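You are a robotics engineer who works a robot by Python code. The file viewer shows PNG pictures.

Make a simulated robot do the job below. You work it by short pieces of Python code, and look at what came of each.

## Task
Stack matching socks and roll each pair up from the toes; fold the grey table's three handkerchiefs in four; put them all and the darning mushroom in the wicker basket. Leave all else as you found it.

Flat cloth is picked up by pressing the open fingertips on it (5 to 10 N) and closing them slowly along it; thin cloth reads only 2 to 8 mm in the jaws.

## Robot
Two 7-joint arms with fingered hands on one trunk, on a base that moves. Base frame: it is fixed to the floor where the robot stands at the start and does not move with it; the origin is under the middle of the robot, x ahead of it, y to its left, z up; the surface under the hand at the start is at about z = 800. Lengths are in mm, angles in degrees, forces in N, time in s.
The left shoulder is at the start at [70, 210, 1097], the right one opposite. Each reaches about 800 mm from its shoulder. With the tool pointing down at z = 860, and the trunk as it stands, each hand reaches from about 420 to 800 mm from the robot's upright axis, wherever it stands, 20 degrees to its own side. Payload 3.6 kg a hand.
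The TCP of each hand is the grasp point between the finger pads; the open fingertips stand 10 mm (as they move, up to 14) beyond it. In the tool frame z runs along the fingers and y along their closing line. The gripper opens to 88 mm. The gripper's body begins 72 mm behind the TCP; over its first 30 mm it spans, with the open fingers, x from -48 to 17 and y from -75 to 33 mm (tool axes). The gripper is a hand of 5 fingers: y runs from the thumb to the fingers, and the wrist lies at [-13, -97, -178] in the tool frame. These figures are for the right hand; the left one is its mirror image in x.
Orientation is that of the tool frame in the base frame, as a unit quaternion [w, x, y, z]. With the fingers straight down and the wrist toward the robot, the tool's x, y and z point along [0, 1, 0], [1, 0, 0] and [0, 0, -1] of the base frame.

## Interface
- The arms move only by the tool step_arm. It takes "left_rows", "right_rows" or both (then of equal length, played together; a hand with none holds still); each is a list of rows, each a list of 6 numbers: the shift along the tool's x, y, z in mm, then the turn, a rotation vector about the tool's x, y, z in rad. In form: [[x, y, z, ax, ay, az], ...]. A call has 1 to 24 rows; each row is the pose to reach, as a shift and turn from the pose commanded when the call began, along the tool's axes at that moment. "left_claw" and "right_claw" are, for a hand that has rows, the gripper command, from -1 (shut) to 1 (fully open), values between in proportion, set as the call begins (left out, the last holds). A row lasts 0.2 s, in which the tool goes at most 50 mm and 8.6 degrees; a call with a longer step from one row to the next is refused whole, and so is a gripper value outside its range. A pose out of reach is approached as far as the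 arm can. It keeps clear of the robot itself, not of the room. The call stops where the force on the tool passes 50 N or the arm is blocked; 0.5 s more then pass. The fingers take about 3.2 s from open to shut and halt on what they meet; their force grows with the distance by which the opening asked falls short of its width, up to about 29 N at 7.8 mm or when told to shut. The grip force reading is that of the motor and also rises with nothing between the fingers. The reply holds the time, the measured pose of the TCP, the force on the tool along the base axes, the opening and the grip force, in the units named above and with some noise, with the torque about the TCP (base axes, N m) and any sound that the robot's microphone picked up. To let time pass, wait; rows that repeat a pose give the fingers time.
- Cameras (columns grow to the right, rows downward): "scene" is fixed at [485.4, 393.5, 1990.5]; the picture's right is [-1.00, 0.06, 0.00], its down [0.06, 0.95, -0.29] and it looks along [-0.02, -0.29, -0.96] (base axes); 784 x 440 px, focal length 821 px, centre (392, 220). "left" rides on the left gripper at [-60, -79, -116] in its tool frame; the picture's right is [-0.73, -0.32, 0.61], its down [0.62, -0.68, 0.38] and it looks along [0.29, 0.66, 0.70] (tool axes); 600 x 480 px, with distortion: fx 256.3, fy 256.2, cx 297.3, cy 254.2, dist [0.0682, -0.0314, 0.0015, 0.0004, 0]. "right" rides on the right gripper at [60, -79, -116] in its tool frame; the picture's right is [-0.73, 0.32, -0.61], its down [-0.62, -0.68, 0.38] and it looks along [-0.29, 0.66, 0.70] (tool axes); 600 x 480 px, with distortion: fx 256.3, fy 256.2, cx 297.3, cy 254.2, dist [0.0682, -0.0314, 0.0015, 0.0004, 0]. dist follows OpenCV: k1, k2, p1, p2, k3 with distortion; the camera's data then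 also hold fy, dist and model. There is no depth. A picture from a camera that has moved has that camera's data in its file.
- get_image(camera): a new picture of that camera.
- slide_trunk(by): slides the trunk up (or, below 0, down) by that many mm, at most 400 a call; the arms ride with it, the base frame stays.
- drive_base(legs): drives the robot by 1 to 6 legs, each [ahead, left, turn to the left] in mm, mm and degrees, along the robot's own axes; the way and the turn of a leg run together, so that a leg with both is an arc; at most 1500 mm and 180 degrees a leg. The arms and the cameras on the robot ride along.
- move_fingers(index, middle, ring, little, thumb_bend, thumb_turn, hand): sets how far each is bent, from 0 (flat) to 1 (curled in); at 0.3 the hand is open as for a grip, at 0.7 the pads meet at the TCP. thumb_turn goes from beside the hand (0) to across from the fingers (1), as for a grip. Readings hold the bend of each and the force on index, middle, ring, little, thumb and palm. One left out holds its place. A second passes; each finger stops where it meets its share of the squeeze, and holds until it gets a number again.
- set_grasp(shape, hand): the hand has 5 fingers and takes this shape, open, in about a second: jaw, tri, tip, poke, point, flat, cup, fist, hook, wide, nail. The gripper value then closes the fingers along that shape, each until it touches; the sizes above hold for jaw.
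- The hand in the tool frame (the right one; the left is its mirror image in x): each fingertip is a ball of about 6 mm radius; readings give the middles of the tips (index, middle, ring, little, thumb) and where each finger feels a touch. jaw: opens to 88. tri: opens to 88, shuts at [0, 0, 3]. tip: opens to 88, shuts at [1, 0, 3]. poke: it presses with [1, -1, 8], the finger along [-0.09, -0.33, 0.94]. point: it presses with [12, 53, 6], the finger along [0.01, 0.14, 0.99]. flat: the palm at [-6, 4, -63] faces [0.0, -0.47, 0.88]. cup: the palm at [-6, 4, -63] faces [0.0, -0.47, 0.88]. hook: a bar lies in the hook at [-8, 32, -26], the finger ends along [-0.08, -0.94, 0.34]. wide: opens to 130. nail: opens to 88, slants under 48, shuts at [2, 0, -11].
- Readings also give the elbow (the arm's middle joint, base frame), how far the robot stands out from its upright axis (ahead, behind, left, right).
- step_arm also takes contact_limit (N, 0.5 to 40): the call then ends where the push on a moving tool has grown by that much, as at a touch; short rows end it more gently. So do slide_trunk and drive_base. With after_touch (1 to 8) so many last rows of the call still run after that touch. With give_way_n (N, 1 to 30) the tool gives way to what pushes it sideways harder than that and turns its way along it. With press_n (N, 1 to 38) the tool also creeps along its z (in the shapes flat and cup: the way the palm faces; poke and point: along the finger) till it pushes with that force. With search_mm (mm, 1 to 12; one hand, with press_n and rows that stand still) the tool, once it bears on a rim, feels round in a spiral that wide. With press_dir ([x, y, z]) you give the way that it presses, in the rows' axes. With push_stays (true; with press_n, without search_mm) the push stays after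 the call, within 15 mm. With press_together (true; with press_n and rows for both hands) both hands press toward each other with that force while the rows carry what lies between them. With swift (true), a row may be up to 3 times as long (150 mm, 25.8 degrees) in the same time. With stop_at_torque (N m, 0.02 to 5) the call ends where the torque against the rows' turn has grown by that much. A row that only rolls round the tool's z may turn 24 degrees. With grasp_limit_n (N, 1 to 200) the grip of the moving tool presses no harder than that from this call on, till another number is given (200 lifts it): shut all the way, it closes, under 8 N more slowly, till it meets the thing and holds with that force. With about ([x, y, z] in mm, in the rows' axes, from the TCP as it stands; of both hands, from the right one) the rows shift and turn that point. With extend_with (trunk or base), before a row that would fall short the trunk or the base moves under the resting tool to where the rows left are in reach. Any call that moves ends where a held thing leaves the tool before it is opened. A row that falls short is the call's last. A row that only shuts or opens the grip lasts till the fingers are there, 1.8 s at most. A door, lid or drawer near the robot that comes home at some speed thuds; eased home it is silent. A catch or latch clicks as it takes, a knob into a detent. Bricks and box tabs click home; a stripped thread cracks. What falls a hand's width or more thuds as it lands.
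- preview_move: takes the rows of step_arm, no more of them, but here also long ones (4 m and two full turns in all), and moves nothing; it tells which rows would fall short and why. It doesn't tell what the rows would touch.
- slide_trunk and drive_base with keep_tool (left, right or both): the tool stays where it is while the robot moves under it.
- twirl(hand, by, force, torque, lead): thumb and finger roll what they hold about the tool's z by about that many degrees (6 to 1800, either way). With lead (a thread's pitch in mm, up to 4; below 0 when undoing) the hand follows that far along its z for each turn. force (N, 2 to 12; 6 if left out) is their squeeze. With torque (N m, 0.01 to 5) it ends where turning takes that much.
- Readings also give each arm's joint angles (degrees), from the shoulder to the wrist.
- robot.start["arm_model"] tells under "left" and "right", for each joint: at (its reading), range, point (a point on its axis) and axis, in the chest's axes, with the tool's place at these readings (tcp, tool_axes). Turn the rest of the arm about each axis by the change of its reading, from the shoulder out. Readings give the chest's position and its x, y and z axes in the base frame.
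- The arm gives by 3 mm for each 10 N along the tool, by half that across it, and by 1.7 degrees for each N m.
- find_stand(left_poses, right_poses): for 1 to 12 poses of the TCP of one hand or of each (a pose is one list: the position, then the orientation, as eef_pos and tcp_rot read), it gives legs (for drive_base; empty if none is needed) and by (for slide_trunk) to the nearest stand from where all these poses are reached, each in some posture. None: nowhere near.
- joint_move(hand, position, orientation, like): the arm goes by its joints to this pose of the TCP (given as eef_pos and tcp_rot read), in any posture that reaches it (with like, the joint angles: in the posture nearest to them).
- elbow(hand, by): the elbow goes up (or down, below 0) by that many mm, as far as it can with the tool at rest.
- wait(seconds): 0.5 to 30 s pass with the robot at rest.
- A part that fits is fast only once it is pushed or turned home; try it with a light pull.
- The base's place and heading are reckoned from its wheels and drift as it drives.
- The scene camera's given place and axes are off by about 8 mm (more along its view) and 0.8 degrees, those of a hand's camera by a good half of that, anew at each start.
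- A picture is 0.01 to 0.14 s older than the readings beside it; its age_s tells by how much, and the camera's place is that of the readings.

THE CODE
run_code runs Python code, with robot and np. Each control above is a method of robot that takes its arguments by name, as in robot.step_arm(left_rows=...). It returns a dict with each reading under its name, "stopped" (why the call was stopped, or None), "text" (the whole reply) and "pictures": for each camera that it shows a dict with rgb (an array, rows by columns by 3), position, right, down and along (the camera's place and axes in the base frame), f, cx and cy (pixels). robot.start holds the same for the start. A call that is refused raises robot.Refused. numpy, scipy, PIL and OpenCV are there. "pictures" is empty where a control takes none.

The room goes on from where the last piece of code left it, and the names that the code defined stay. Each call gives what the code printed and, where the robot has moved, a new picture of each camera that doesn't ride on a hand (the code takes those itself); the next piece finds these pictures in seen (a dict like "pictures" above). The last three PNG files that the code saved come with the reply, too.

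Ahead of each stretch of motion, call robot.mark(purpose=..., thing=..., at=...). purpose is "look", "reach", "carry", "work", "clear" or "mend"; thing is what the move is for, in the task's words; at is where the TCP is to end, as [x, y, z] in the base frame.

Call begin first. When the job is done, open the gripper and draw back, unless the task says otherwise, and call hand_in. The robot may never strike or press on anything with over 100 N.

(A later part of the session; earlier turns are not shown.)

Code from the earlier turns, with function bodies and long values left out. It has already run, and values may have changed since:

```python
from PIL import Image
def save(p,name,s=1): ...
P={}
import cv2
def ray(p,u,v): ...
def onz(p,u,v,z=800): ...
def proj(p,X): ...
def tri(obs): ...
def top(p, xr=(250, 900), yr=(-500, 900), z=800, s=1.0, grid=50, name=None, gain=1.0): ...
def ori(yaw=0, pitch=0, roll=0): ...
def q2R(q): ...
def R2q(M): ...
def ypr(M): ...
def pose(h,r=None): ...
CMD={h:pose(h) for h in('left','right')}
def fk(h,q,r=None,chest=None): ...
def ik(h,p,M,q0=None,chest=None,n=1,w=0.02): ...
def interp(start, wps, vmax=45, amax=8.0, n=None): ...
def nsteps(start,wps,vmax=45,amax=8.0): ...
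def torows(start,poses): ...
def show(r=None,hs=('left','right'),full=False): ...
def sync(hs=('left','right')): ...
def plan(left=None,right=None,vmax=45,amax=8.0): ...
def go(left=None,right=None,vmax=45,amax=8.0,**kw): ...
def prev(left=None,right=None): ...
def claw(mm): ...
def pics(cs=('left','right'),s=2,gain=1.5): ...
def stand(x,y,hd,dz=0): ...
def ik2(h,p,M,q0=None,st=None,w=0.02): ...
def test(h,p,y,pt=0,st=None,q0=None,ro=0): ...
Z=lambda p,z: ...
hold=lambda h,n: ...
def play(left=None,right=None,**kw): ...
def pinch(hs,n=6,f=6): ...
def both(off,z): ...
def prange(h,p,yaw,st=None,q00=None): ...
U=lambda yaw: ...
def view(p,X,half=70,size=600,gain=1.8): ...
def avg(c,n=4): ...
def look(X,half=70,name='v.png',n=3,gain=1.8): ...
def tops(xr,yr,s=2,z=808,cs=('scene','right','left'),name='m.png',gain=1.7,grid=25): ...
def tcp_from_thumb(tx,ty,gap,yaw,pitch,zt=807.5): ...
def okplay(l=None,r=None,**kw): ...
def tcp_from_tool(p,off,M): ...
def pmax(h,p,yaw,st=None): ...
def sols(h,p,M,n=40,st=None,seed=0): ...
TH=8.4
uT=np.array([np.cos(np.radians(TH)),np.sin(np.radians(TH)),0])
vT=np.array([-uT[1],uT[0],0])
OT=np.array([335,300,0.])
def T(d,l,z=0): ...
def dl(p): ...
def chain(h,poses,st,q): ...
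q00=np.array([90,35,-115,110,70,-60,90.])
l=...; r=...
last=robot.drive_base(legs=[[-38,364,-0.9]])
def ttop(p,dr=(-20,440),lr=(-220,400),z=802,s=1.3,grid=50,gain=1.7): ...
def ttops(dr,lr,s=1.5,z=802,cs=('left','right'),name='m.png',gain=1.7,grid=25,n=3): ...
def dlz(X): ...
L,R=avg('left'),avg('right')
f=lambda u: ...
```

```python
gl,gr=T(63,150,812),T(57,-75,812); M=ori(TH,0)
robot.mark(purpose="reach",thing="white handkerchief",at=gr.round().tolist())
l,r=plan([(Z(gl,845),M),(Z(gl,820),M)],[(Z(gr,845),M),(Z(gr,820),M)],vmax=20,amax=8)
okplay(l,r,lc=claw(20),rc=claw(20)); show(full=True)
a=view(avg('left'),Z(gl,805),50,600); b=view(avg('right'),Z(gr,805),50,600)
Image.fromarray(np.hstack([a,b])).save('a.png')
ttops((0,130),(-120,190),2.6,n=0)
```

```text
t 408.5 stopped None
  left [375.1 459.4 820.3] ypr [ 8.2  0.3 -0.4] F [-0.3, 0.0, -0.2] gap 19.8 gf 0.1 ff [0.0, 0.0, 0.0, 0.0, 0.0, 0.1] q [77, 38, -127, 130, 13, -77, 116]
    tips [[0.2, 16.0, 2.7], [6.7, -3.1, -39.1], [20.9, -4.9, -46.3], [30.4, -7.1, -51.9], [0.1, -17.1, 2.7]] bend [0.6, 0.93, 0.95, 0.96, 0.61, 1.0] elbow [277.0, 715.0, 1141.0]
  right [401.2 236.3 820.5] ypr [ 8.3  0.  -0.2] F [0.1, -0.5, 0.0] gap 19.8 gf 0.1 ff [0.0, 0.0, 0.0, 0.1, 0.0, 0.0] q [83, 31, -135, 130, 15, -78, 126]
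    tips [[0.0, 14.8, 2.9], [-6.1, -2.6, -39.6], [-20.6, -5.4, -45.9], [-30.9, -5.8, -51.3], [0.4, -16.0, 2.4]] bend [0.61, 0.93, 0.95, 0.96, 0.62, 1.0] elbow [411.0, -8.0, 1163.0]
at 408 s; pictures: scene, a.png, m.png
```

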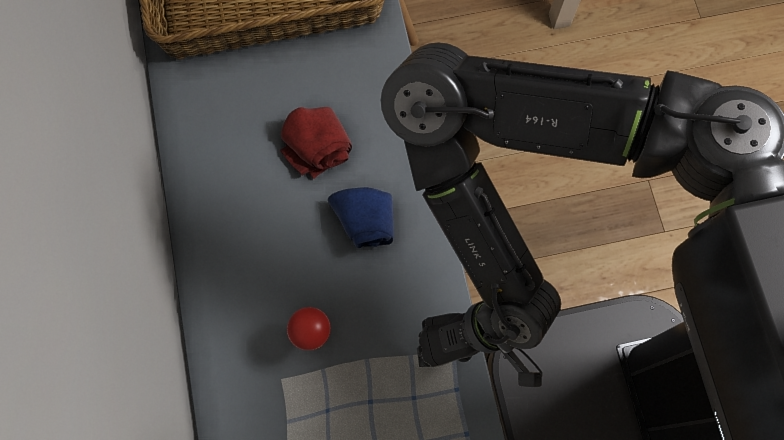

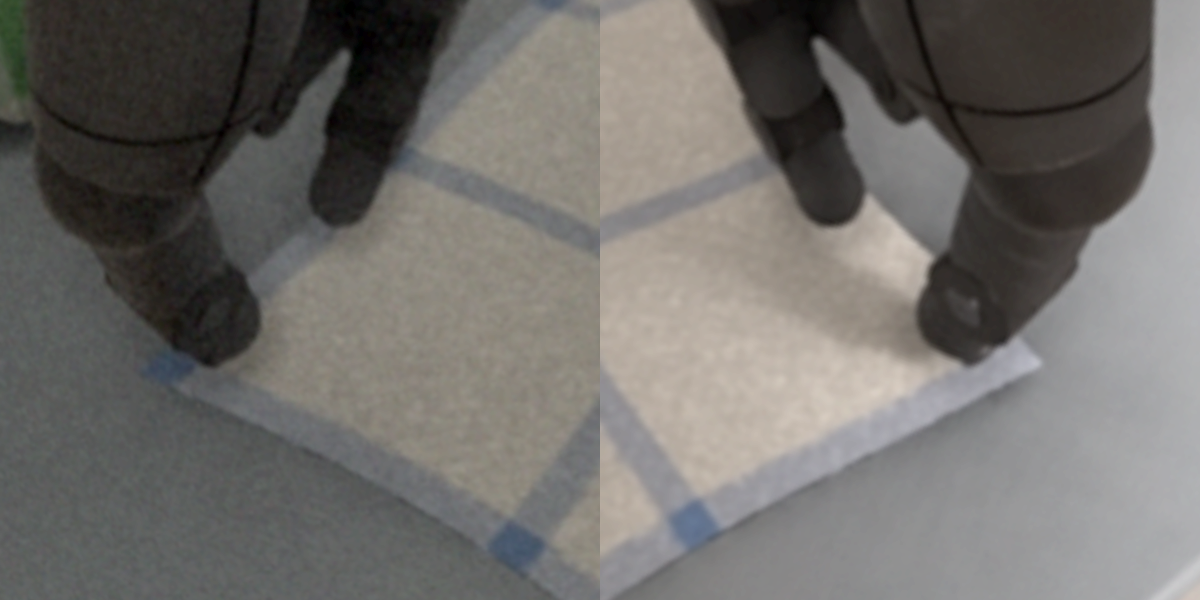

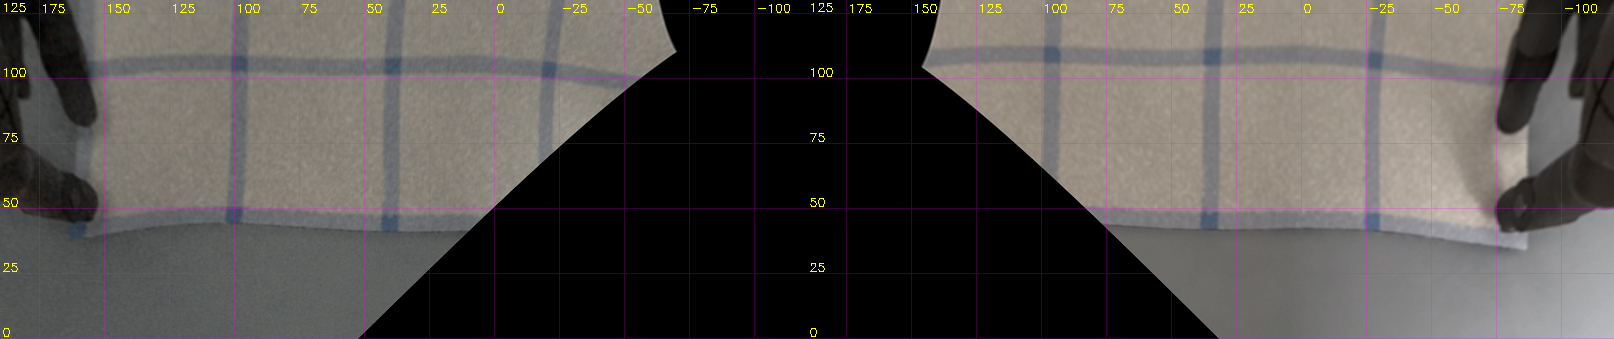

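```python
gl,gr=T(62,151,811.5),T(57,-75,811.5)
robot.mark(purpose="work",thing="white handkerchief",at=T(70,-73,845).round().tolist())
l,r=plan([(gl,M)],[(gr,M)],vmax=10)
play(l+l[-1:]*3,r+r[-1:]*3,press_n=6); show()
play(hold('left',5),hold('right',5),lc=-1,rc=-1,press_n=6,grasp_limit_n=8); show(full=True)
l,r=plan([(T(66,150,828),ori(TH,4)),(T(78,149,848),ori(TH,10))],[(T(61,-74,828),ori(TH,4)),(T(73,-73,848),ori(TH,10))],vmax=12)
okplay(l,r); show()
a=view(avg('left'),CMD['left'][0],70,600); b=view(avg('right'),CMD['right'][0],70,600)
Image.fromarray(np.hstack([a,b])).save('a.png')
pics(s=1.2)
```

```text
t 409.5 stopped None
  left [374.4 457.5 809.8] ypr [ 8.8 -0.4  0. ] F [-1.0, 0.6, 8.8] gap 20.1 gf 0.1 ff [0.0, 0.0, 0.1, 0.0, 0.5, 0.1] q [75, 37, -127, 128, 12, -78, 117]
  right [402.1 233.8 810.1] ypr [ 8.3  0.  -0.2] F [-0.9, -1.1, 8.1] gap 20.5 gf 0.1 ff [0.0, 0.1, 0.0, 0.0, 0.4, 0.0] q [82, 32, -136, 128, 14, -77, 126]
t 412.3 stopped None
  left [374.  457.3 810. ] ypr [ 8.8 -0.4 -0.1] F [-1.0, -0.7, 6.2] gap 0.0 gf 8.4 ff [0.0, 0.0, 0.0, 0.0, 0.1, 0.1] q [75, 37, -127, 128, 11, -78, 117]
    tips [[-1.6, 3.1, 2.2], [6.2, -2.2, -49.0], [21.2, -5.3, -54.1], [29.9, -6.4, -58.9], [0.9, -3.7, 2.9]] bend [0.69, 1.0, 1.0, 1.0, 0.7, 1.0] elbow [278.0, 710.0, 1131.0]
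  right [402.2 234.1 811. ] ypr [8.4 0.  0. ] F [-0.7, 2.0, 5.9] gap 0.0 gf 8.0 ff [0.1, 0.1, 0.0, 0.0, 0.1, 0.0] q [82, 32, -135, 128, 14, -77, 126]
    tips [[2.0, 3.6, 4.0], [-6.7, -1.6, -50.4], [-20.3, -5.3, -53.7], [-30.8, -5.2, -58.9], [-0.5, -6.2, 2.9]] bend [0.68, 1.0, 1.0, 1.0, 0.7, 1.0] elbow [409.0, -10.0, 1157.0]
t 414.4 stopped None
  left [390.5 459.1 848.5] ypr [ 8.6 10.   0.2] F [-0.5, 0.0, -0.5] gap 0.0 gf 3.1 ff [0.0, 0.1, 0.0, 0.0, 0.0, 0.0] q [84, 39, -122, 128, 34, -71, 106]
  right [417.8 238.5 848.7] ypr [ 8.3  9.9 -0.2] F [0.3, -0.8, -0.7] gap 0.0 gf 8.5 ff [0.1, 0.1, 0.0, 0.0, 0.1, 0.1] q [92, 34, -132, 128, 35, -67, 116]
at 418 s; pictures: scene, a.png, left.png, right.png
```

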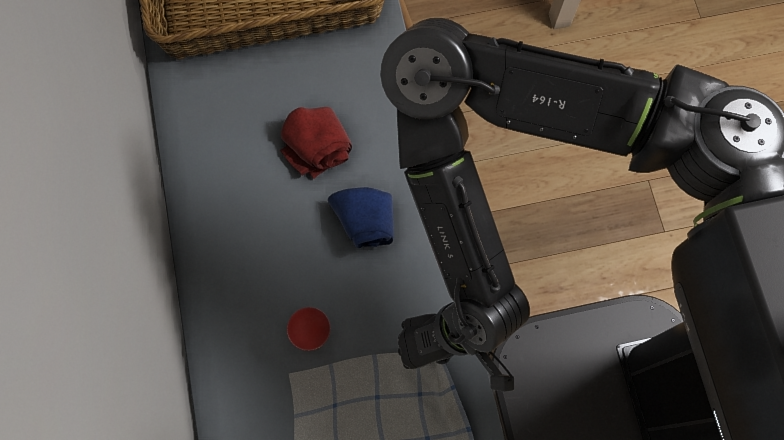

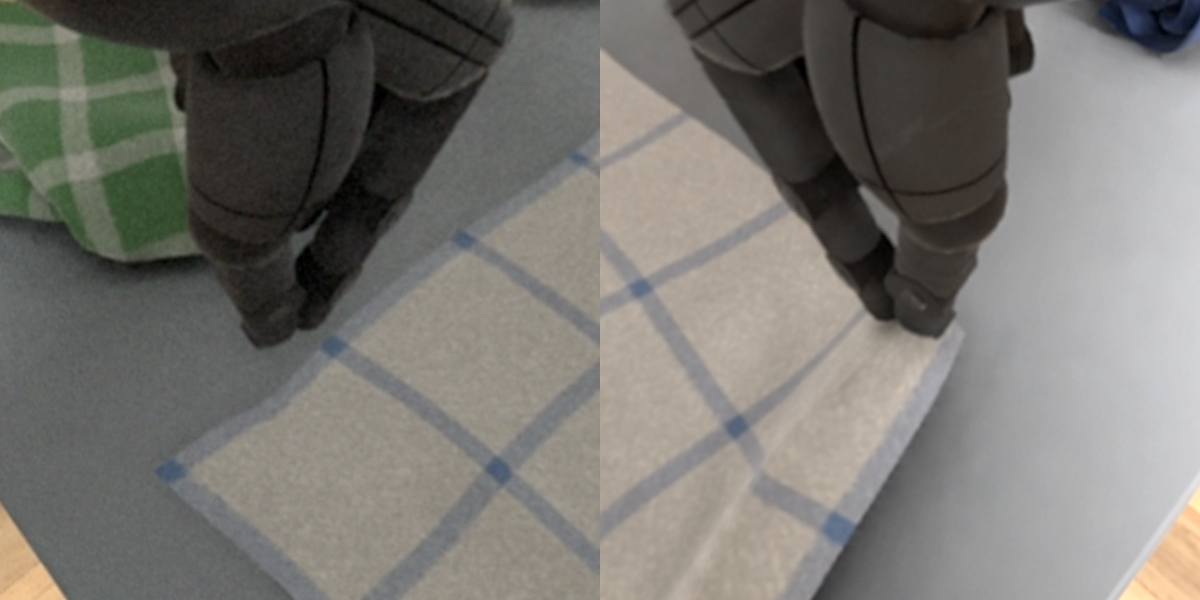

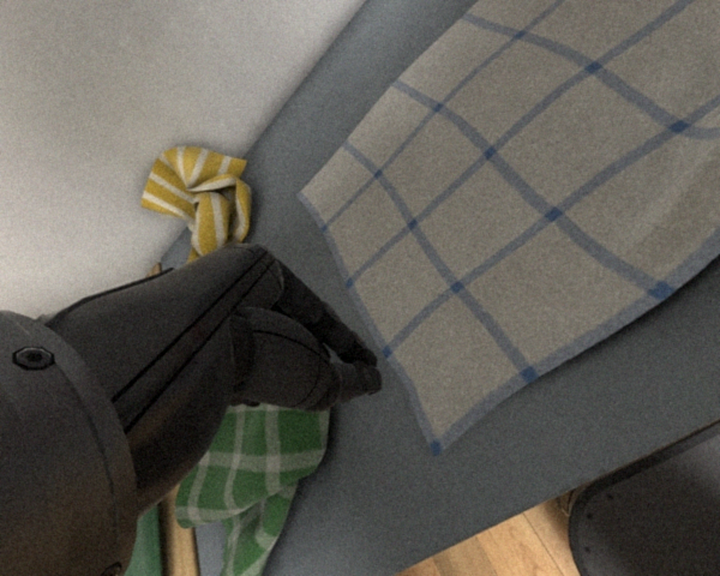

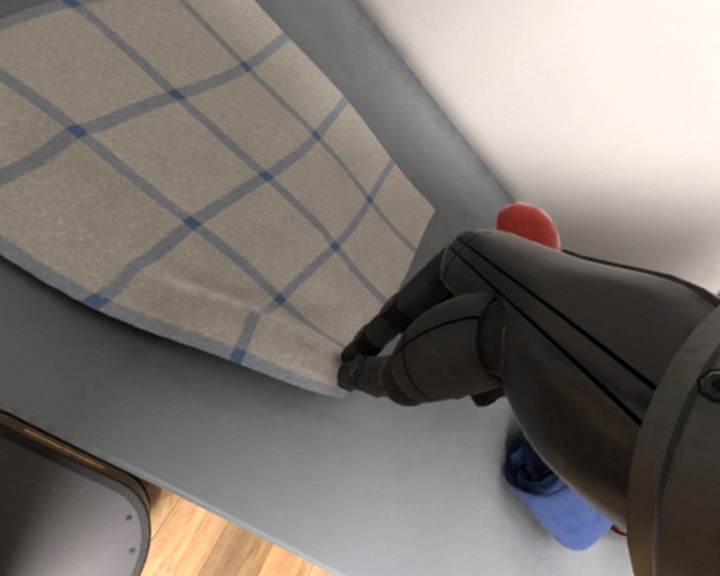

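```python
ttops((0,320),(-120,220),2.2,cs=('left','right'))
print(last['left_fingertips'],last['right_fingertips'])
print(last['text'][-1500:])
```

```text
[[-3.3, 2.0, 3.5], [6.0, -3.1, -41.3], [21.0, -4.2, -46.5], [29.8, -5.7, -52.6], [0.9, -7.0, 3.3]] [[1.7, 3.1, 3.0], [-6.7, -1.6, -50.4], [-21.0, -3.6, -54.8], [-30.8, -5.2, -58.9], [-0.5, -6.2, 2.9]]
time_s: 414.4
left_eef_pos: [390.5, 459.1, 848.5]
left_tcp_rot: [-0.058, 0.65, 0.755, -0.065]
left_force: [-0.5, 0.0, -0.5]
left_wrist_torque: [0.01, -0.07, -0.01]
left_finger_gap: 0.0
left_finger_force: 3.1
left_shape: tip
left_bend: [0.7, 0.94, 0.96, 0.97, 0.7, 1.0]
left_finger forces: [0.0, 0.1, 0.0, 0.0, 0.0, 0.0]
left_fingertips: [[-3.3, 2.0, 3.5], [6.0, -3.1, -41.3], [21.0, -4.2, -46.5], [29.8, -5.7, -52.6], [0.9, -7.0, 3.3]]
left_joint angles: [84.5, 39.3, -122.4, 127.6, 34.1, -70.8, 106.3]
left_elbow: [283.0, 718.0, 1175.0]
right_eef_pos: [417.8, 238.5, 848.7]
right_tcp_rot: [-0.055, 0.652, 0.754, -0.066]
right_force: [0.3, -0.8, -0.7]
right_wrist_torque: [0.14, 0.02, 0.01]
right_finger_gap: 0.0
right_finger_force: 8.5
right_shape: tip
right_bend: [0.69, 1.0, 1.0, 1.0, 0.7, 1.0]
right_finger forces: [0.1, 0.1, 0.0, 0.0, 0.1, 0.1]
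right_fingertips: [[1.7, 3.1, 3.0], [-6.7, -1.6, -50.4], [-21.0, -3.6, -54.8], [-30.8, -5.2, -58.9], [-0.5, -6.2, 2.9]]
right_joint angles: [92.3, 33.5, -131.6, 128.4, 34.7, -67.2, 115.5]
right_elbow: [412.0, -18.0, 1206.0]
left joints allow a turn about the tool's z of: [60.0, -100.0]
right joints allow a turn about the tool's z of: [90.0, -50.0]
trunk travel left (down, up): [-751.0, 189.0]
robot x, y, heading: [22.4, 285.5, 8.5]
stands out: [440.0, 270.0, 460.0, 440.0]
chest position: [26.7, 290.0, 1214.9]
chest axes: [[0.9889, 0.1485, -0.0027], [-0.1485, 0.9889, -0.0001], [0.0026, 0.0005, 1.0]]
at 420 s; pictures: m.png
```

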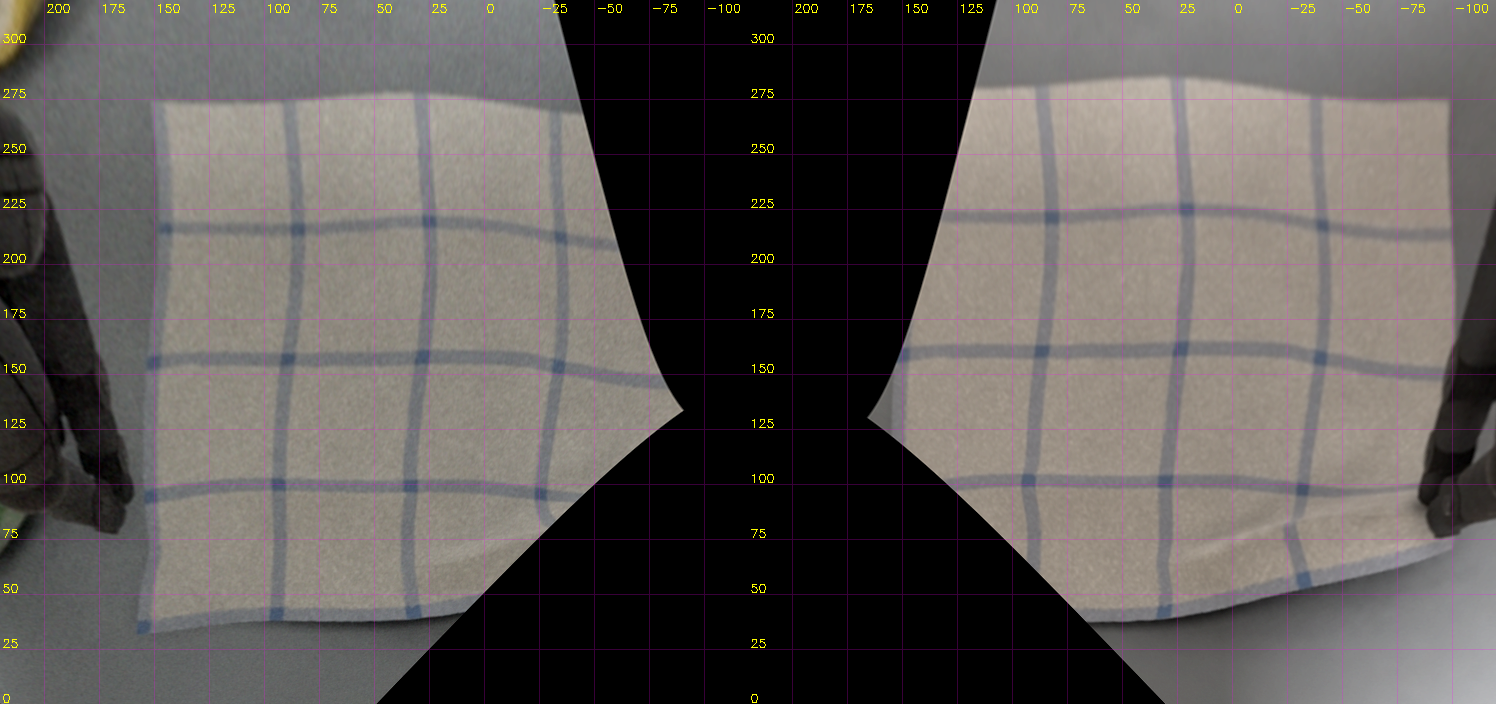

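```python
gl=T(60,139,811.5); M=ori(TH,1)
robot.mark(purpose="mend",thing="white handkerchief",at=gl.round().tolist())
l=interp(CMD['left'],[(Z(gl,828),M),(gl,M)],n=[4,2])
play(l,None,lc=claw(27))
play(hold('left',3),None,press_n=7); show(hs=('left',),full=True)
play(hold('left',5),None,lc=-1,press_n=7,grasp_limit_n=8); show(hs=('left',),full=True)
l=interp(CMD['left'],[(T(64,139,828),ori(TH,4)),(T(75,138,848),ori(TH,10))],vmax=12)
okplay(l,None); show(full=True)
a=view(avg('left'),CMD['left'][0],70,600); b=view(avg('right'),CMD['right'][0],70,600)
Image.fromarray(np.hstack([a,b])).save('a.png')
```

```text
t 423.1 stopped None
  left [373.9 446.9 809.6] ypr [8.2 0.8 0.2] F [0.4, 1.9, 8.6] gap 29.3 gf 0.0 ff [1.3, 0.0, 0.0, 0.0, 0.0, 0.0] q [75, 35, -126, 127, 14, -78, 117]
    tips [[-0.7, 19.1, 2.8], [7.5, -3.0, -38.9], [21.1, -6.1, -46.9], [29.8, -5.7, -52.6], [0.0, -20.2, 2.4]] bend [0.58, 0.93, 0.95, 0.97, 0.57, 1.0] elbow [286.0, 701.0, 1131.0]
t 426.5 stopped None
  left [374.2 447.2 810.9] ypr [8.2 1.  0.1] F [-0.4, 1.4, 6.8] gap 0.0 gf 7.9 ff [0.4, 0.1, 0.0, 0.1, 0.1, 0.0] q [75, 36, -126, 127, 14, -78, 116]
    tips [[-0.7, 9.0, 4.2], [6.8, -2.0, -49.7], [20.9, -4.4, -53.6], [30.1, -4.8, -58.4], [-1.5, -2.3, 3.1]] bend [0.64, 1.0, 1.0, 1.0, 0.32, 1.0] elbow [285.0, 702.0, 1131.0]
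t 427.9 stopped None
  left [388.  446.9 848.6] ypr [ 8.2 10.2  0.1] F [-0.6, -0.4, -0.9] gap 0.0 gf 7.7 ff [0.1, 0.0, 0.0, 0.0, 0.1, 0.0] q [84, 37, -122, 128, 34, -72, 108]
    tips [[-1.7, 9.2, 4.5], [6.8, -2.0, -49.7], [20.1, -4.0, -54.7], [31.1, -4.2, -59.9], [-0.7, -0.2, 2.3]] bend [0.64, 1.0, 1.0, 1.0, 0.32, 1.0] elbow [290.0, 710.0, 1172.0]
  right [417.9 238.4 848.6] ypr [ 8.3  9.9 -0.2] F [0.2, -0.8, -0.3] gap 0.0 gf 8.5 ff [0.0, 0.0, 0.0, 0.0, 0.0, 0.0] q [92, 34, -132, 128, 35, -67, 116]
    tips [[1.7, 3.1, 3.0], [-6.7, -1.6, -50.4], [-21.0, -3.6, -54.8], [-30.8, -5.2, -58.9], [-0.5, -6.2, 2.9]] bend [0.69, 1.0, 1.0, 1.0, 0.7, 1.0] elbow [412.0, -18.0, 1206.0]
at 428 s; pictures: scene, a.png
```

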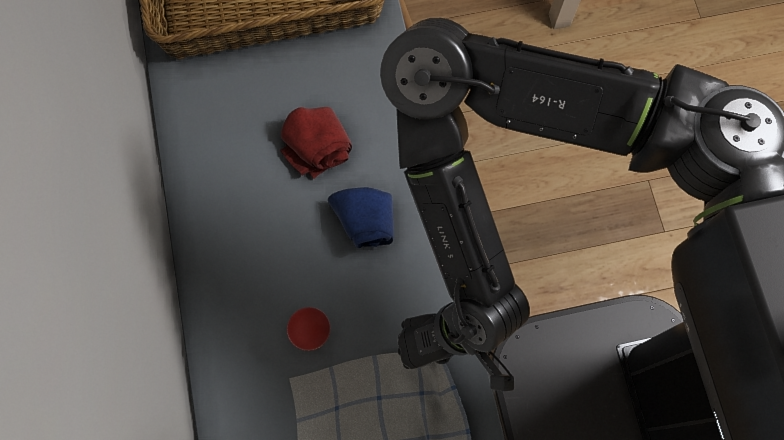

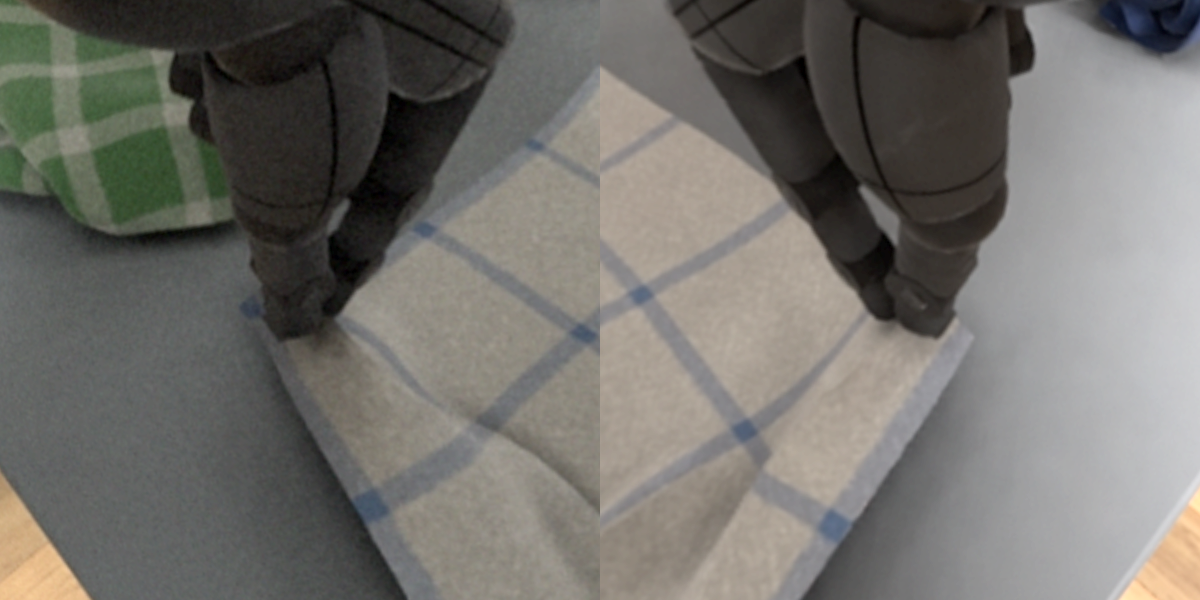

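```python
robot.mark(purpose="work",thing="white handkerchief",at=T(208,-72,850).round().tolist())
W=[(100,872,18,-2),(138,884,28,-5),(178,874,36,-8),(208,850,42,-8)]
l,r=plan([(T(d,137-4*(d-75)/133,z),ori(TH,pt)) for d,z,pt,ro in W],[(T(d-2,-73,z),ori(TH,pt,ro)) for d,z,pt,ro in W],vmax=16,amax=5)
okplay(l,r); show()
pics(s=1.3)
ttops((60,340),(-140,220),2.2,n=0)
```

```text
t 431.0 stopped None
  left [521.1 462.7 850.3] ypr [ 8.4 42.  -0.2] F [-1.2, 0.5, 0.5] gap 0.0 gf 7.7 ff [0.0, 0.0, 0.1, 0.1, 0.0, 0.1] q [82, 20, -110, 68, 96, -69, 47]
  right [549.1 258.  849.7] ypr [ 8.7 42.1 -7.7] F [-0.1, -0.4, 0.0] gap 0.0 gf 3.4 ff [0.0, 0.0, 0.0, 0.1, 0.0, 0.0] q [88, 16, -121, 68, 100, -68, 44]
at 432 s; pictures: scene, left.png, right.png, m.png
```

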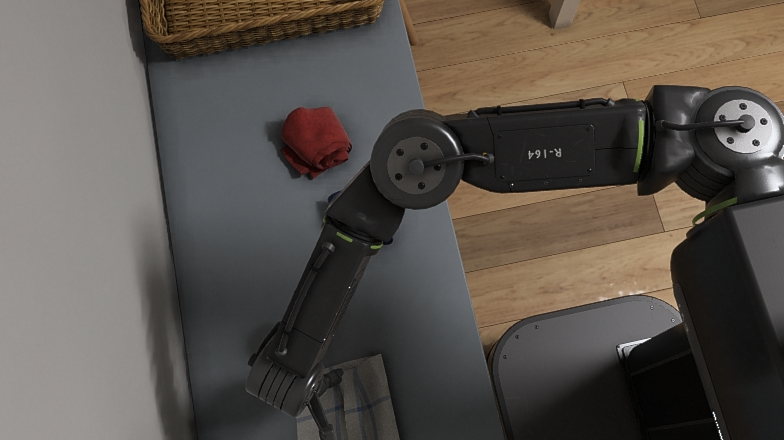

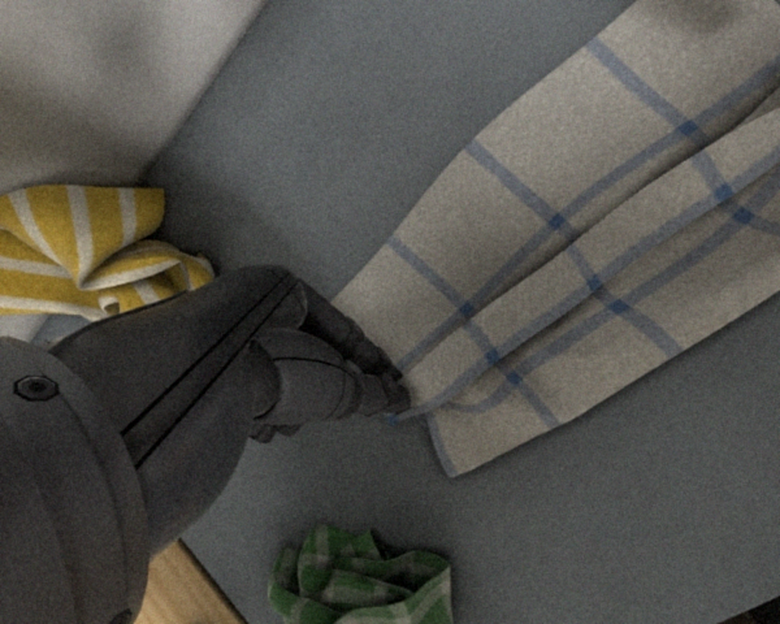

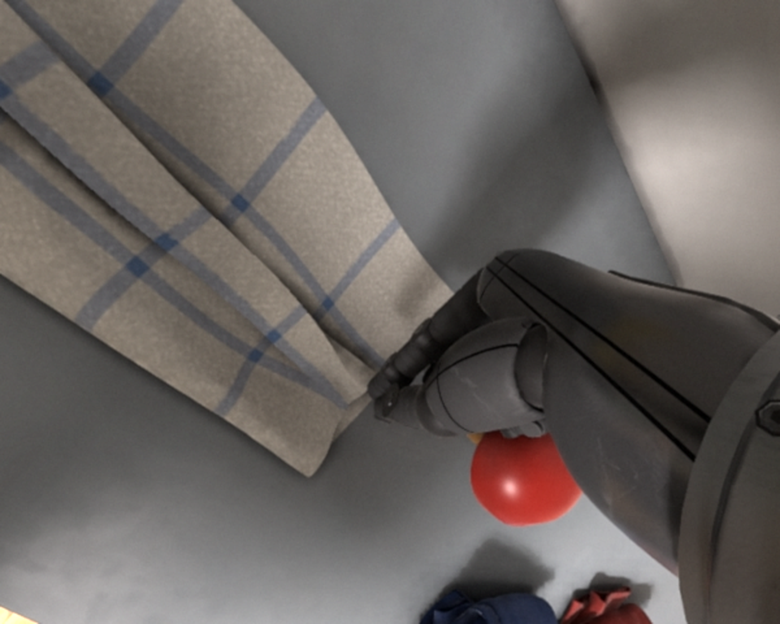

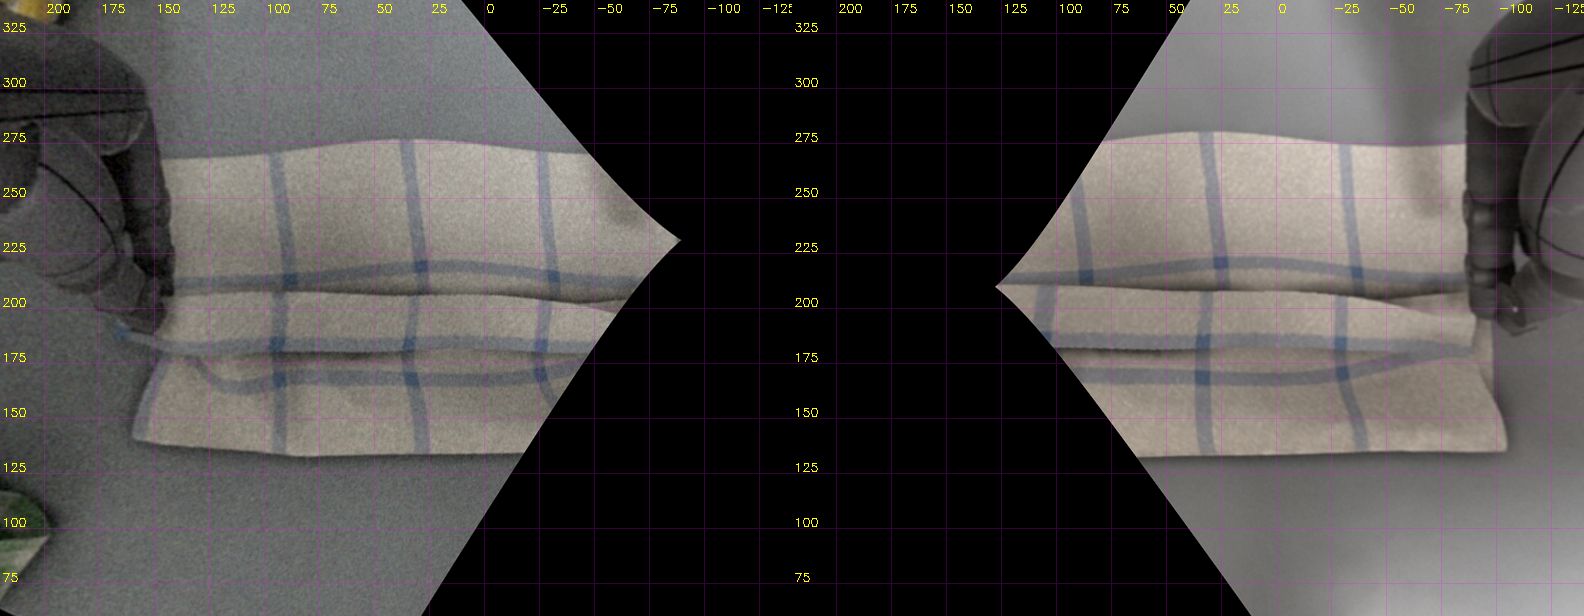

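```python
show(full=True)
a=view(avg('left'),T(195,125,825),70,700); b=view(avg('right'),T(190,-70,815),70,700)
Image.fromarray(np.hstack([a,b])).save('a.png')
```

```text
t 431.0 stopped None
  left [521.1 462.7 850.3] ypr [ 8.4 42.  -0.2] F [-1.2, 0.5, 0.5] gap 0.0 gf 7.7 ff [0.0, 0.0, 0.1, 0.1, 0.0, 0.1] q [82, 20, -110, 68, 96, -69, 47]
    tips [[-1.9, 10.7, 5.8], [6.8, -2.0, -49.7], [20.1, -4.0, -54.7], [31.1, -4.2, -59.9], [-0.7, -0.2, 2.3]] bend [0.64, 1.0, 1.0, 1.0, 0.32, 1.0] elbow [339.0, 632.0, 1166.0]
  right [549.1 258.  849.7] ypr [ 8.7 42.1 -7.7] F [-0.1, -0.4, 0.0] gap 0.0 gf 3.4 ff [0.0, 0.0, 0.0, 0.1, 0.0, 0.0] q [88, 16, -121, 68, 100, -68, 44]
    tips [[2.1, -0.1, 3.5], [-7.6, -2.9, -42.9], [-22.1, -6.9, -49.8], [-30.1, -8.2, -54.0], [-5.0, -4.5, 3.3]] bend [0.71, 0.95, 0.98, 0.98, 0.7, 1.0] elbow [430.0, 75.0, 1189.0]
at 433 s; pictures: a.png
```

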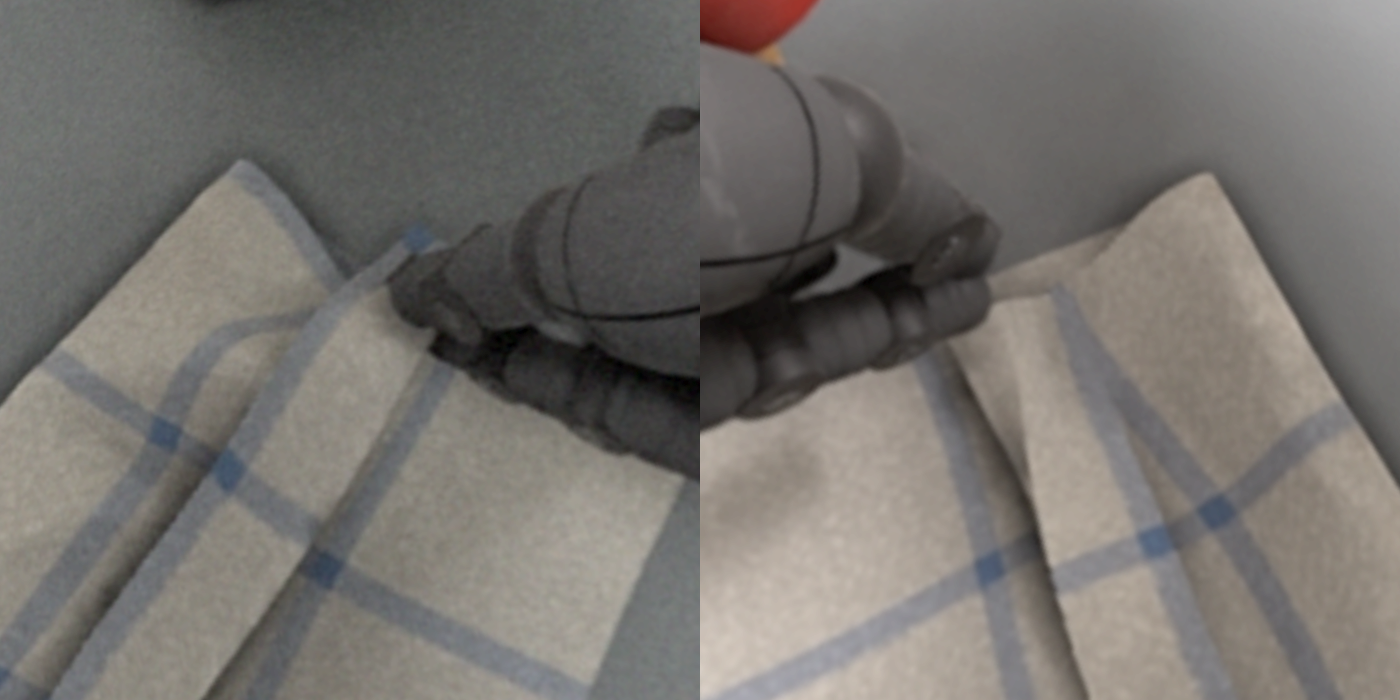

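```python
robot.mark(purpose="work",thing="white handkerchief",at=T(236,139,822).round().tolist())
M=ori(TH,48)
l=interp(CMD['left'],[(T(224,137,834),ori(TH,46)),(T(236,139,823),M)],vmax=9,amax=5)
okplay(l,None)
a=view(avg('left'),T(225,125,815),70,520)
robot.mark(purpose="clear",thing="white handkerchief",at=T(262,139,880).round().tolist())
p=CMD['left'][0]
l=interp(CMD['left'],[(p+[0,0,3],M),(p+uT*3+[0,0,6],M),(p+uT*22+[0,0,14],ori(TH,42)),(p+uT*26+[0,0,55],ori(TH,28))],n=[2,2,3,3])
okplay(l,None,lc=claw(16)); show()
b=view(avg('left'),T(225,125,815),70,520); c=view(avg('right'),T(200,-60,810),70,520)
Image.fromarray(np.hstack([a,b,c])).save('a.png')
ttops((60,340),(-140,220),2.2,n=0)
```

```text
t 438.2 stopped None
  left [574.3 476.  879.1] ypr [ 8.3 28.  -0. ] F [-0.6, 1.0, -0.2] gap 16.7 gf 0.0 ff [0.0, 0.0, 0.1, 0.0, 0.0, 0.0] q [87, 22, -112, 70, 88, -62, 51]
  right [549.7 258.4 849.3] ypr [ 8.6 42.1 -7.8] F [-0.3, -1.0, -0.1] gap 0.0 gf 3.0 ff [0.1, 0.0, 0.1, 0.1, 0.1, 0.0] q [88, 16, -121, 68, 100, -68, 44]
at 438 s; pictures: scene, a.png, m.png
```

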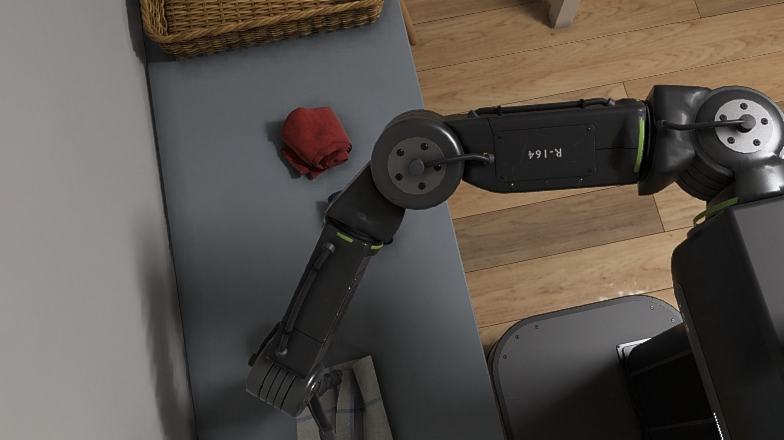

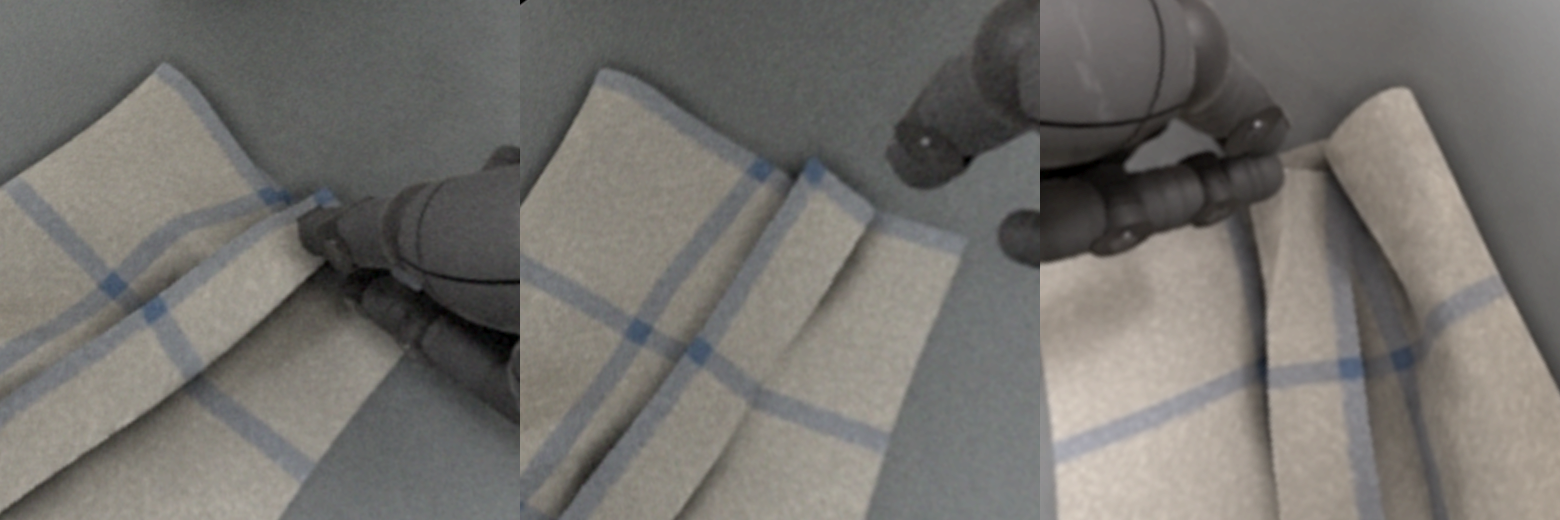

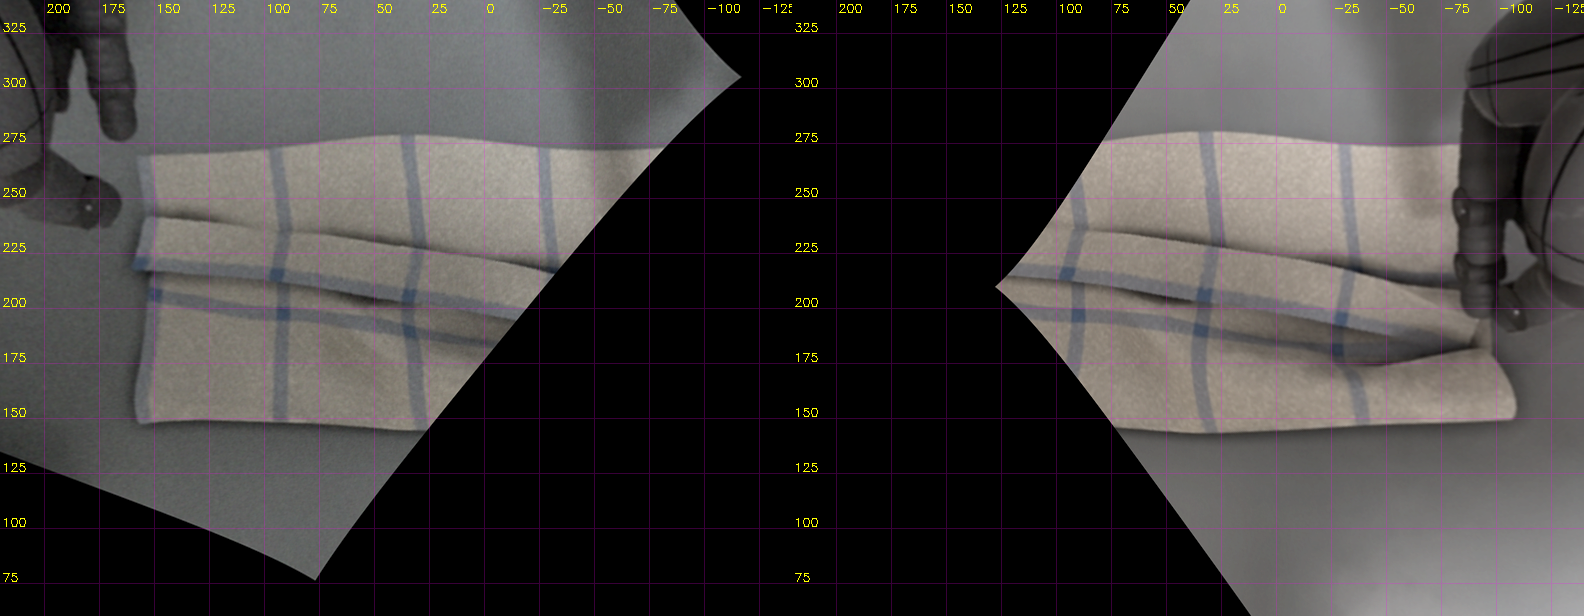

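```python
R=P['right']; print('cap',dl(onz(R,525/1.3,468/1.3,866)))
YL,YR=TH-90,TH+90
pl,pr=T(157,135,890),T(158,-71,890)
robot.mark(purpose="mend",thing="white handkerchief",at=Z(pr,811).round().tolist())
l,r=plan([(T(215,140,900),ori(TH-35,12)),(pl,ori(YL,0))],[(T(185,-68,900),ori(TH+30,18)),(pr,ori(YR,0))],vmax=30,amax=8)
print(prev(l,r))
okplay(l,r)
last=robot.set_grasp(shape='tri',hand='right'); last=robot.set_grasp(shape='tri',hand='left'); sync(); show(full=True)
pics(s=1.2)
ttops((100,320),(-140,220),2.2,n=3)
```

```text
cap [ 228.9 -148.1]
every row is in reach
left fingertips at the last pose, as now bent (base frame): [[472.0, 442.0, 887.0], [477.0, 460.0, 929.0], [491.0, 465.0, 935.0], [500.0, 468.0, 941.0], [469.0, 471.0, 886.0]]
right fingertips at the last pose, as now bent (base frame): [[497.0, 254.0, 887.0], [509.0, 251.0, 934.0], [523.0, 251.0, 941.0], [534.0, 251.0, 946.0], [505.0, 250.0, 889.0]]
t 443.9 stopped None
  left [470.8 456.4 889.4] ypr [-81.4  -0.2  -0. ] F [0.1, 0.4, -0.3] gap 83.6 gf 0.1 ff [0.1, 0.0, 0.0, 0.1, 0.0, 0.0] q [81, 45, -105, 99, 110, -42, -51]
    tips [[-7.2, 48.8, 3.1], [7.6, 45.0, 4.0], [21.7, -5.6, -46.0], [31.5, -7.1, -51.8], [0.4, -48.3, 1.9]] bend [0.31, 0.34, 0.95, 0.96, 0.32, 0.98] elbow [262.0, 738.0, 1171.0]
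  right [502.1 253.  889.7] ypr [98.3  0.  -0.1] F [0.4, -0.2, -0.3] gap 79.4 gf 0.0 ff [0.0, 0.1, 0.0, 0.1, 0.0, 0.0] q [85, 46, -110, 99, 113, -40, -53]
    tips [[6.7, 49.3, 1.5], [-7.3, 49.2, 3.5], [-21.2, -4.7, -46.7], [-30.7, -7.5, -51.3], [-0.6, -50.6, 0.4]] bend [0.31, 0.3, 0.95, 0.96, 0.36, 0.98] elbow [383.0, -71.0, 1183.0]
at 446 s; pictures: scene, left.png, right.png, m.png
```

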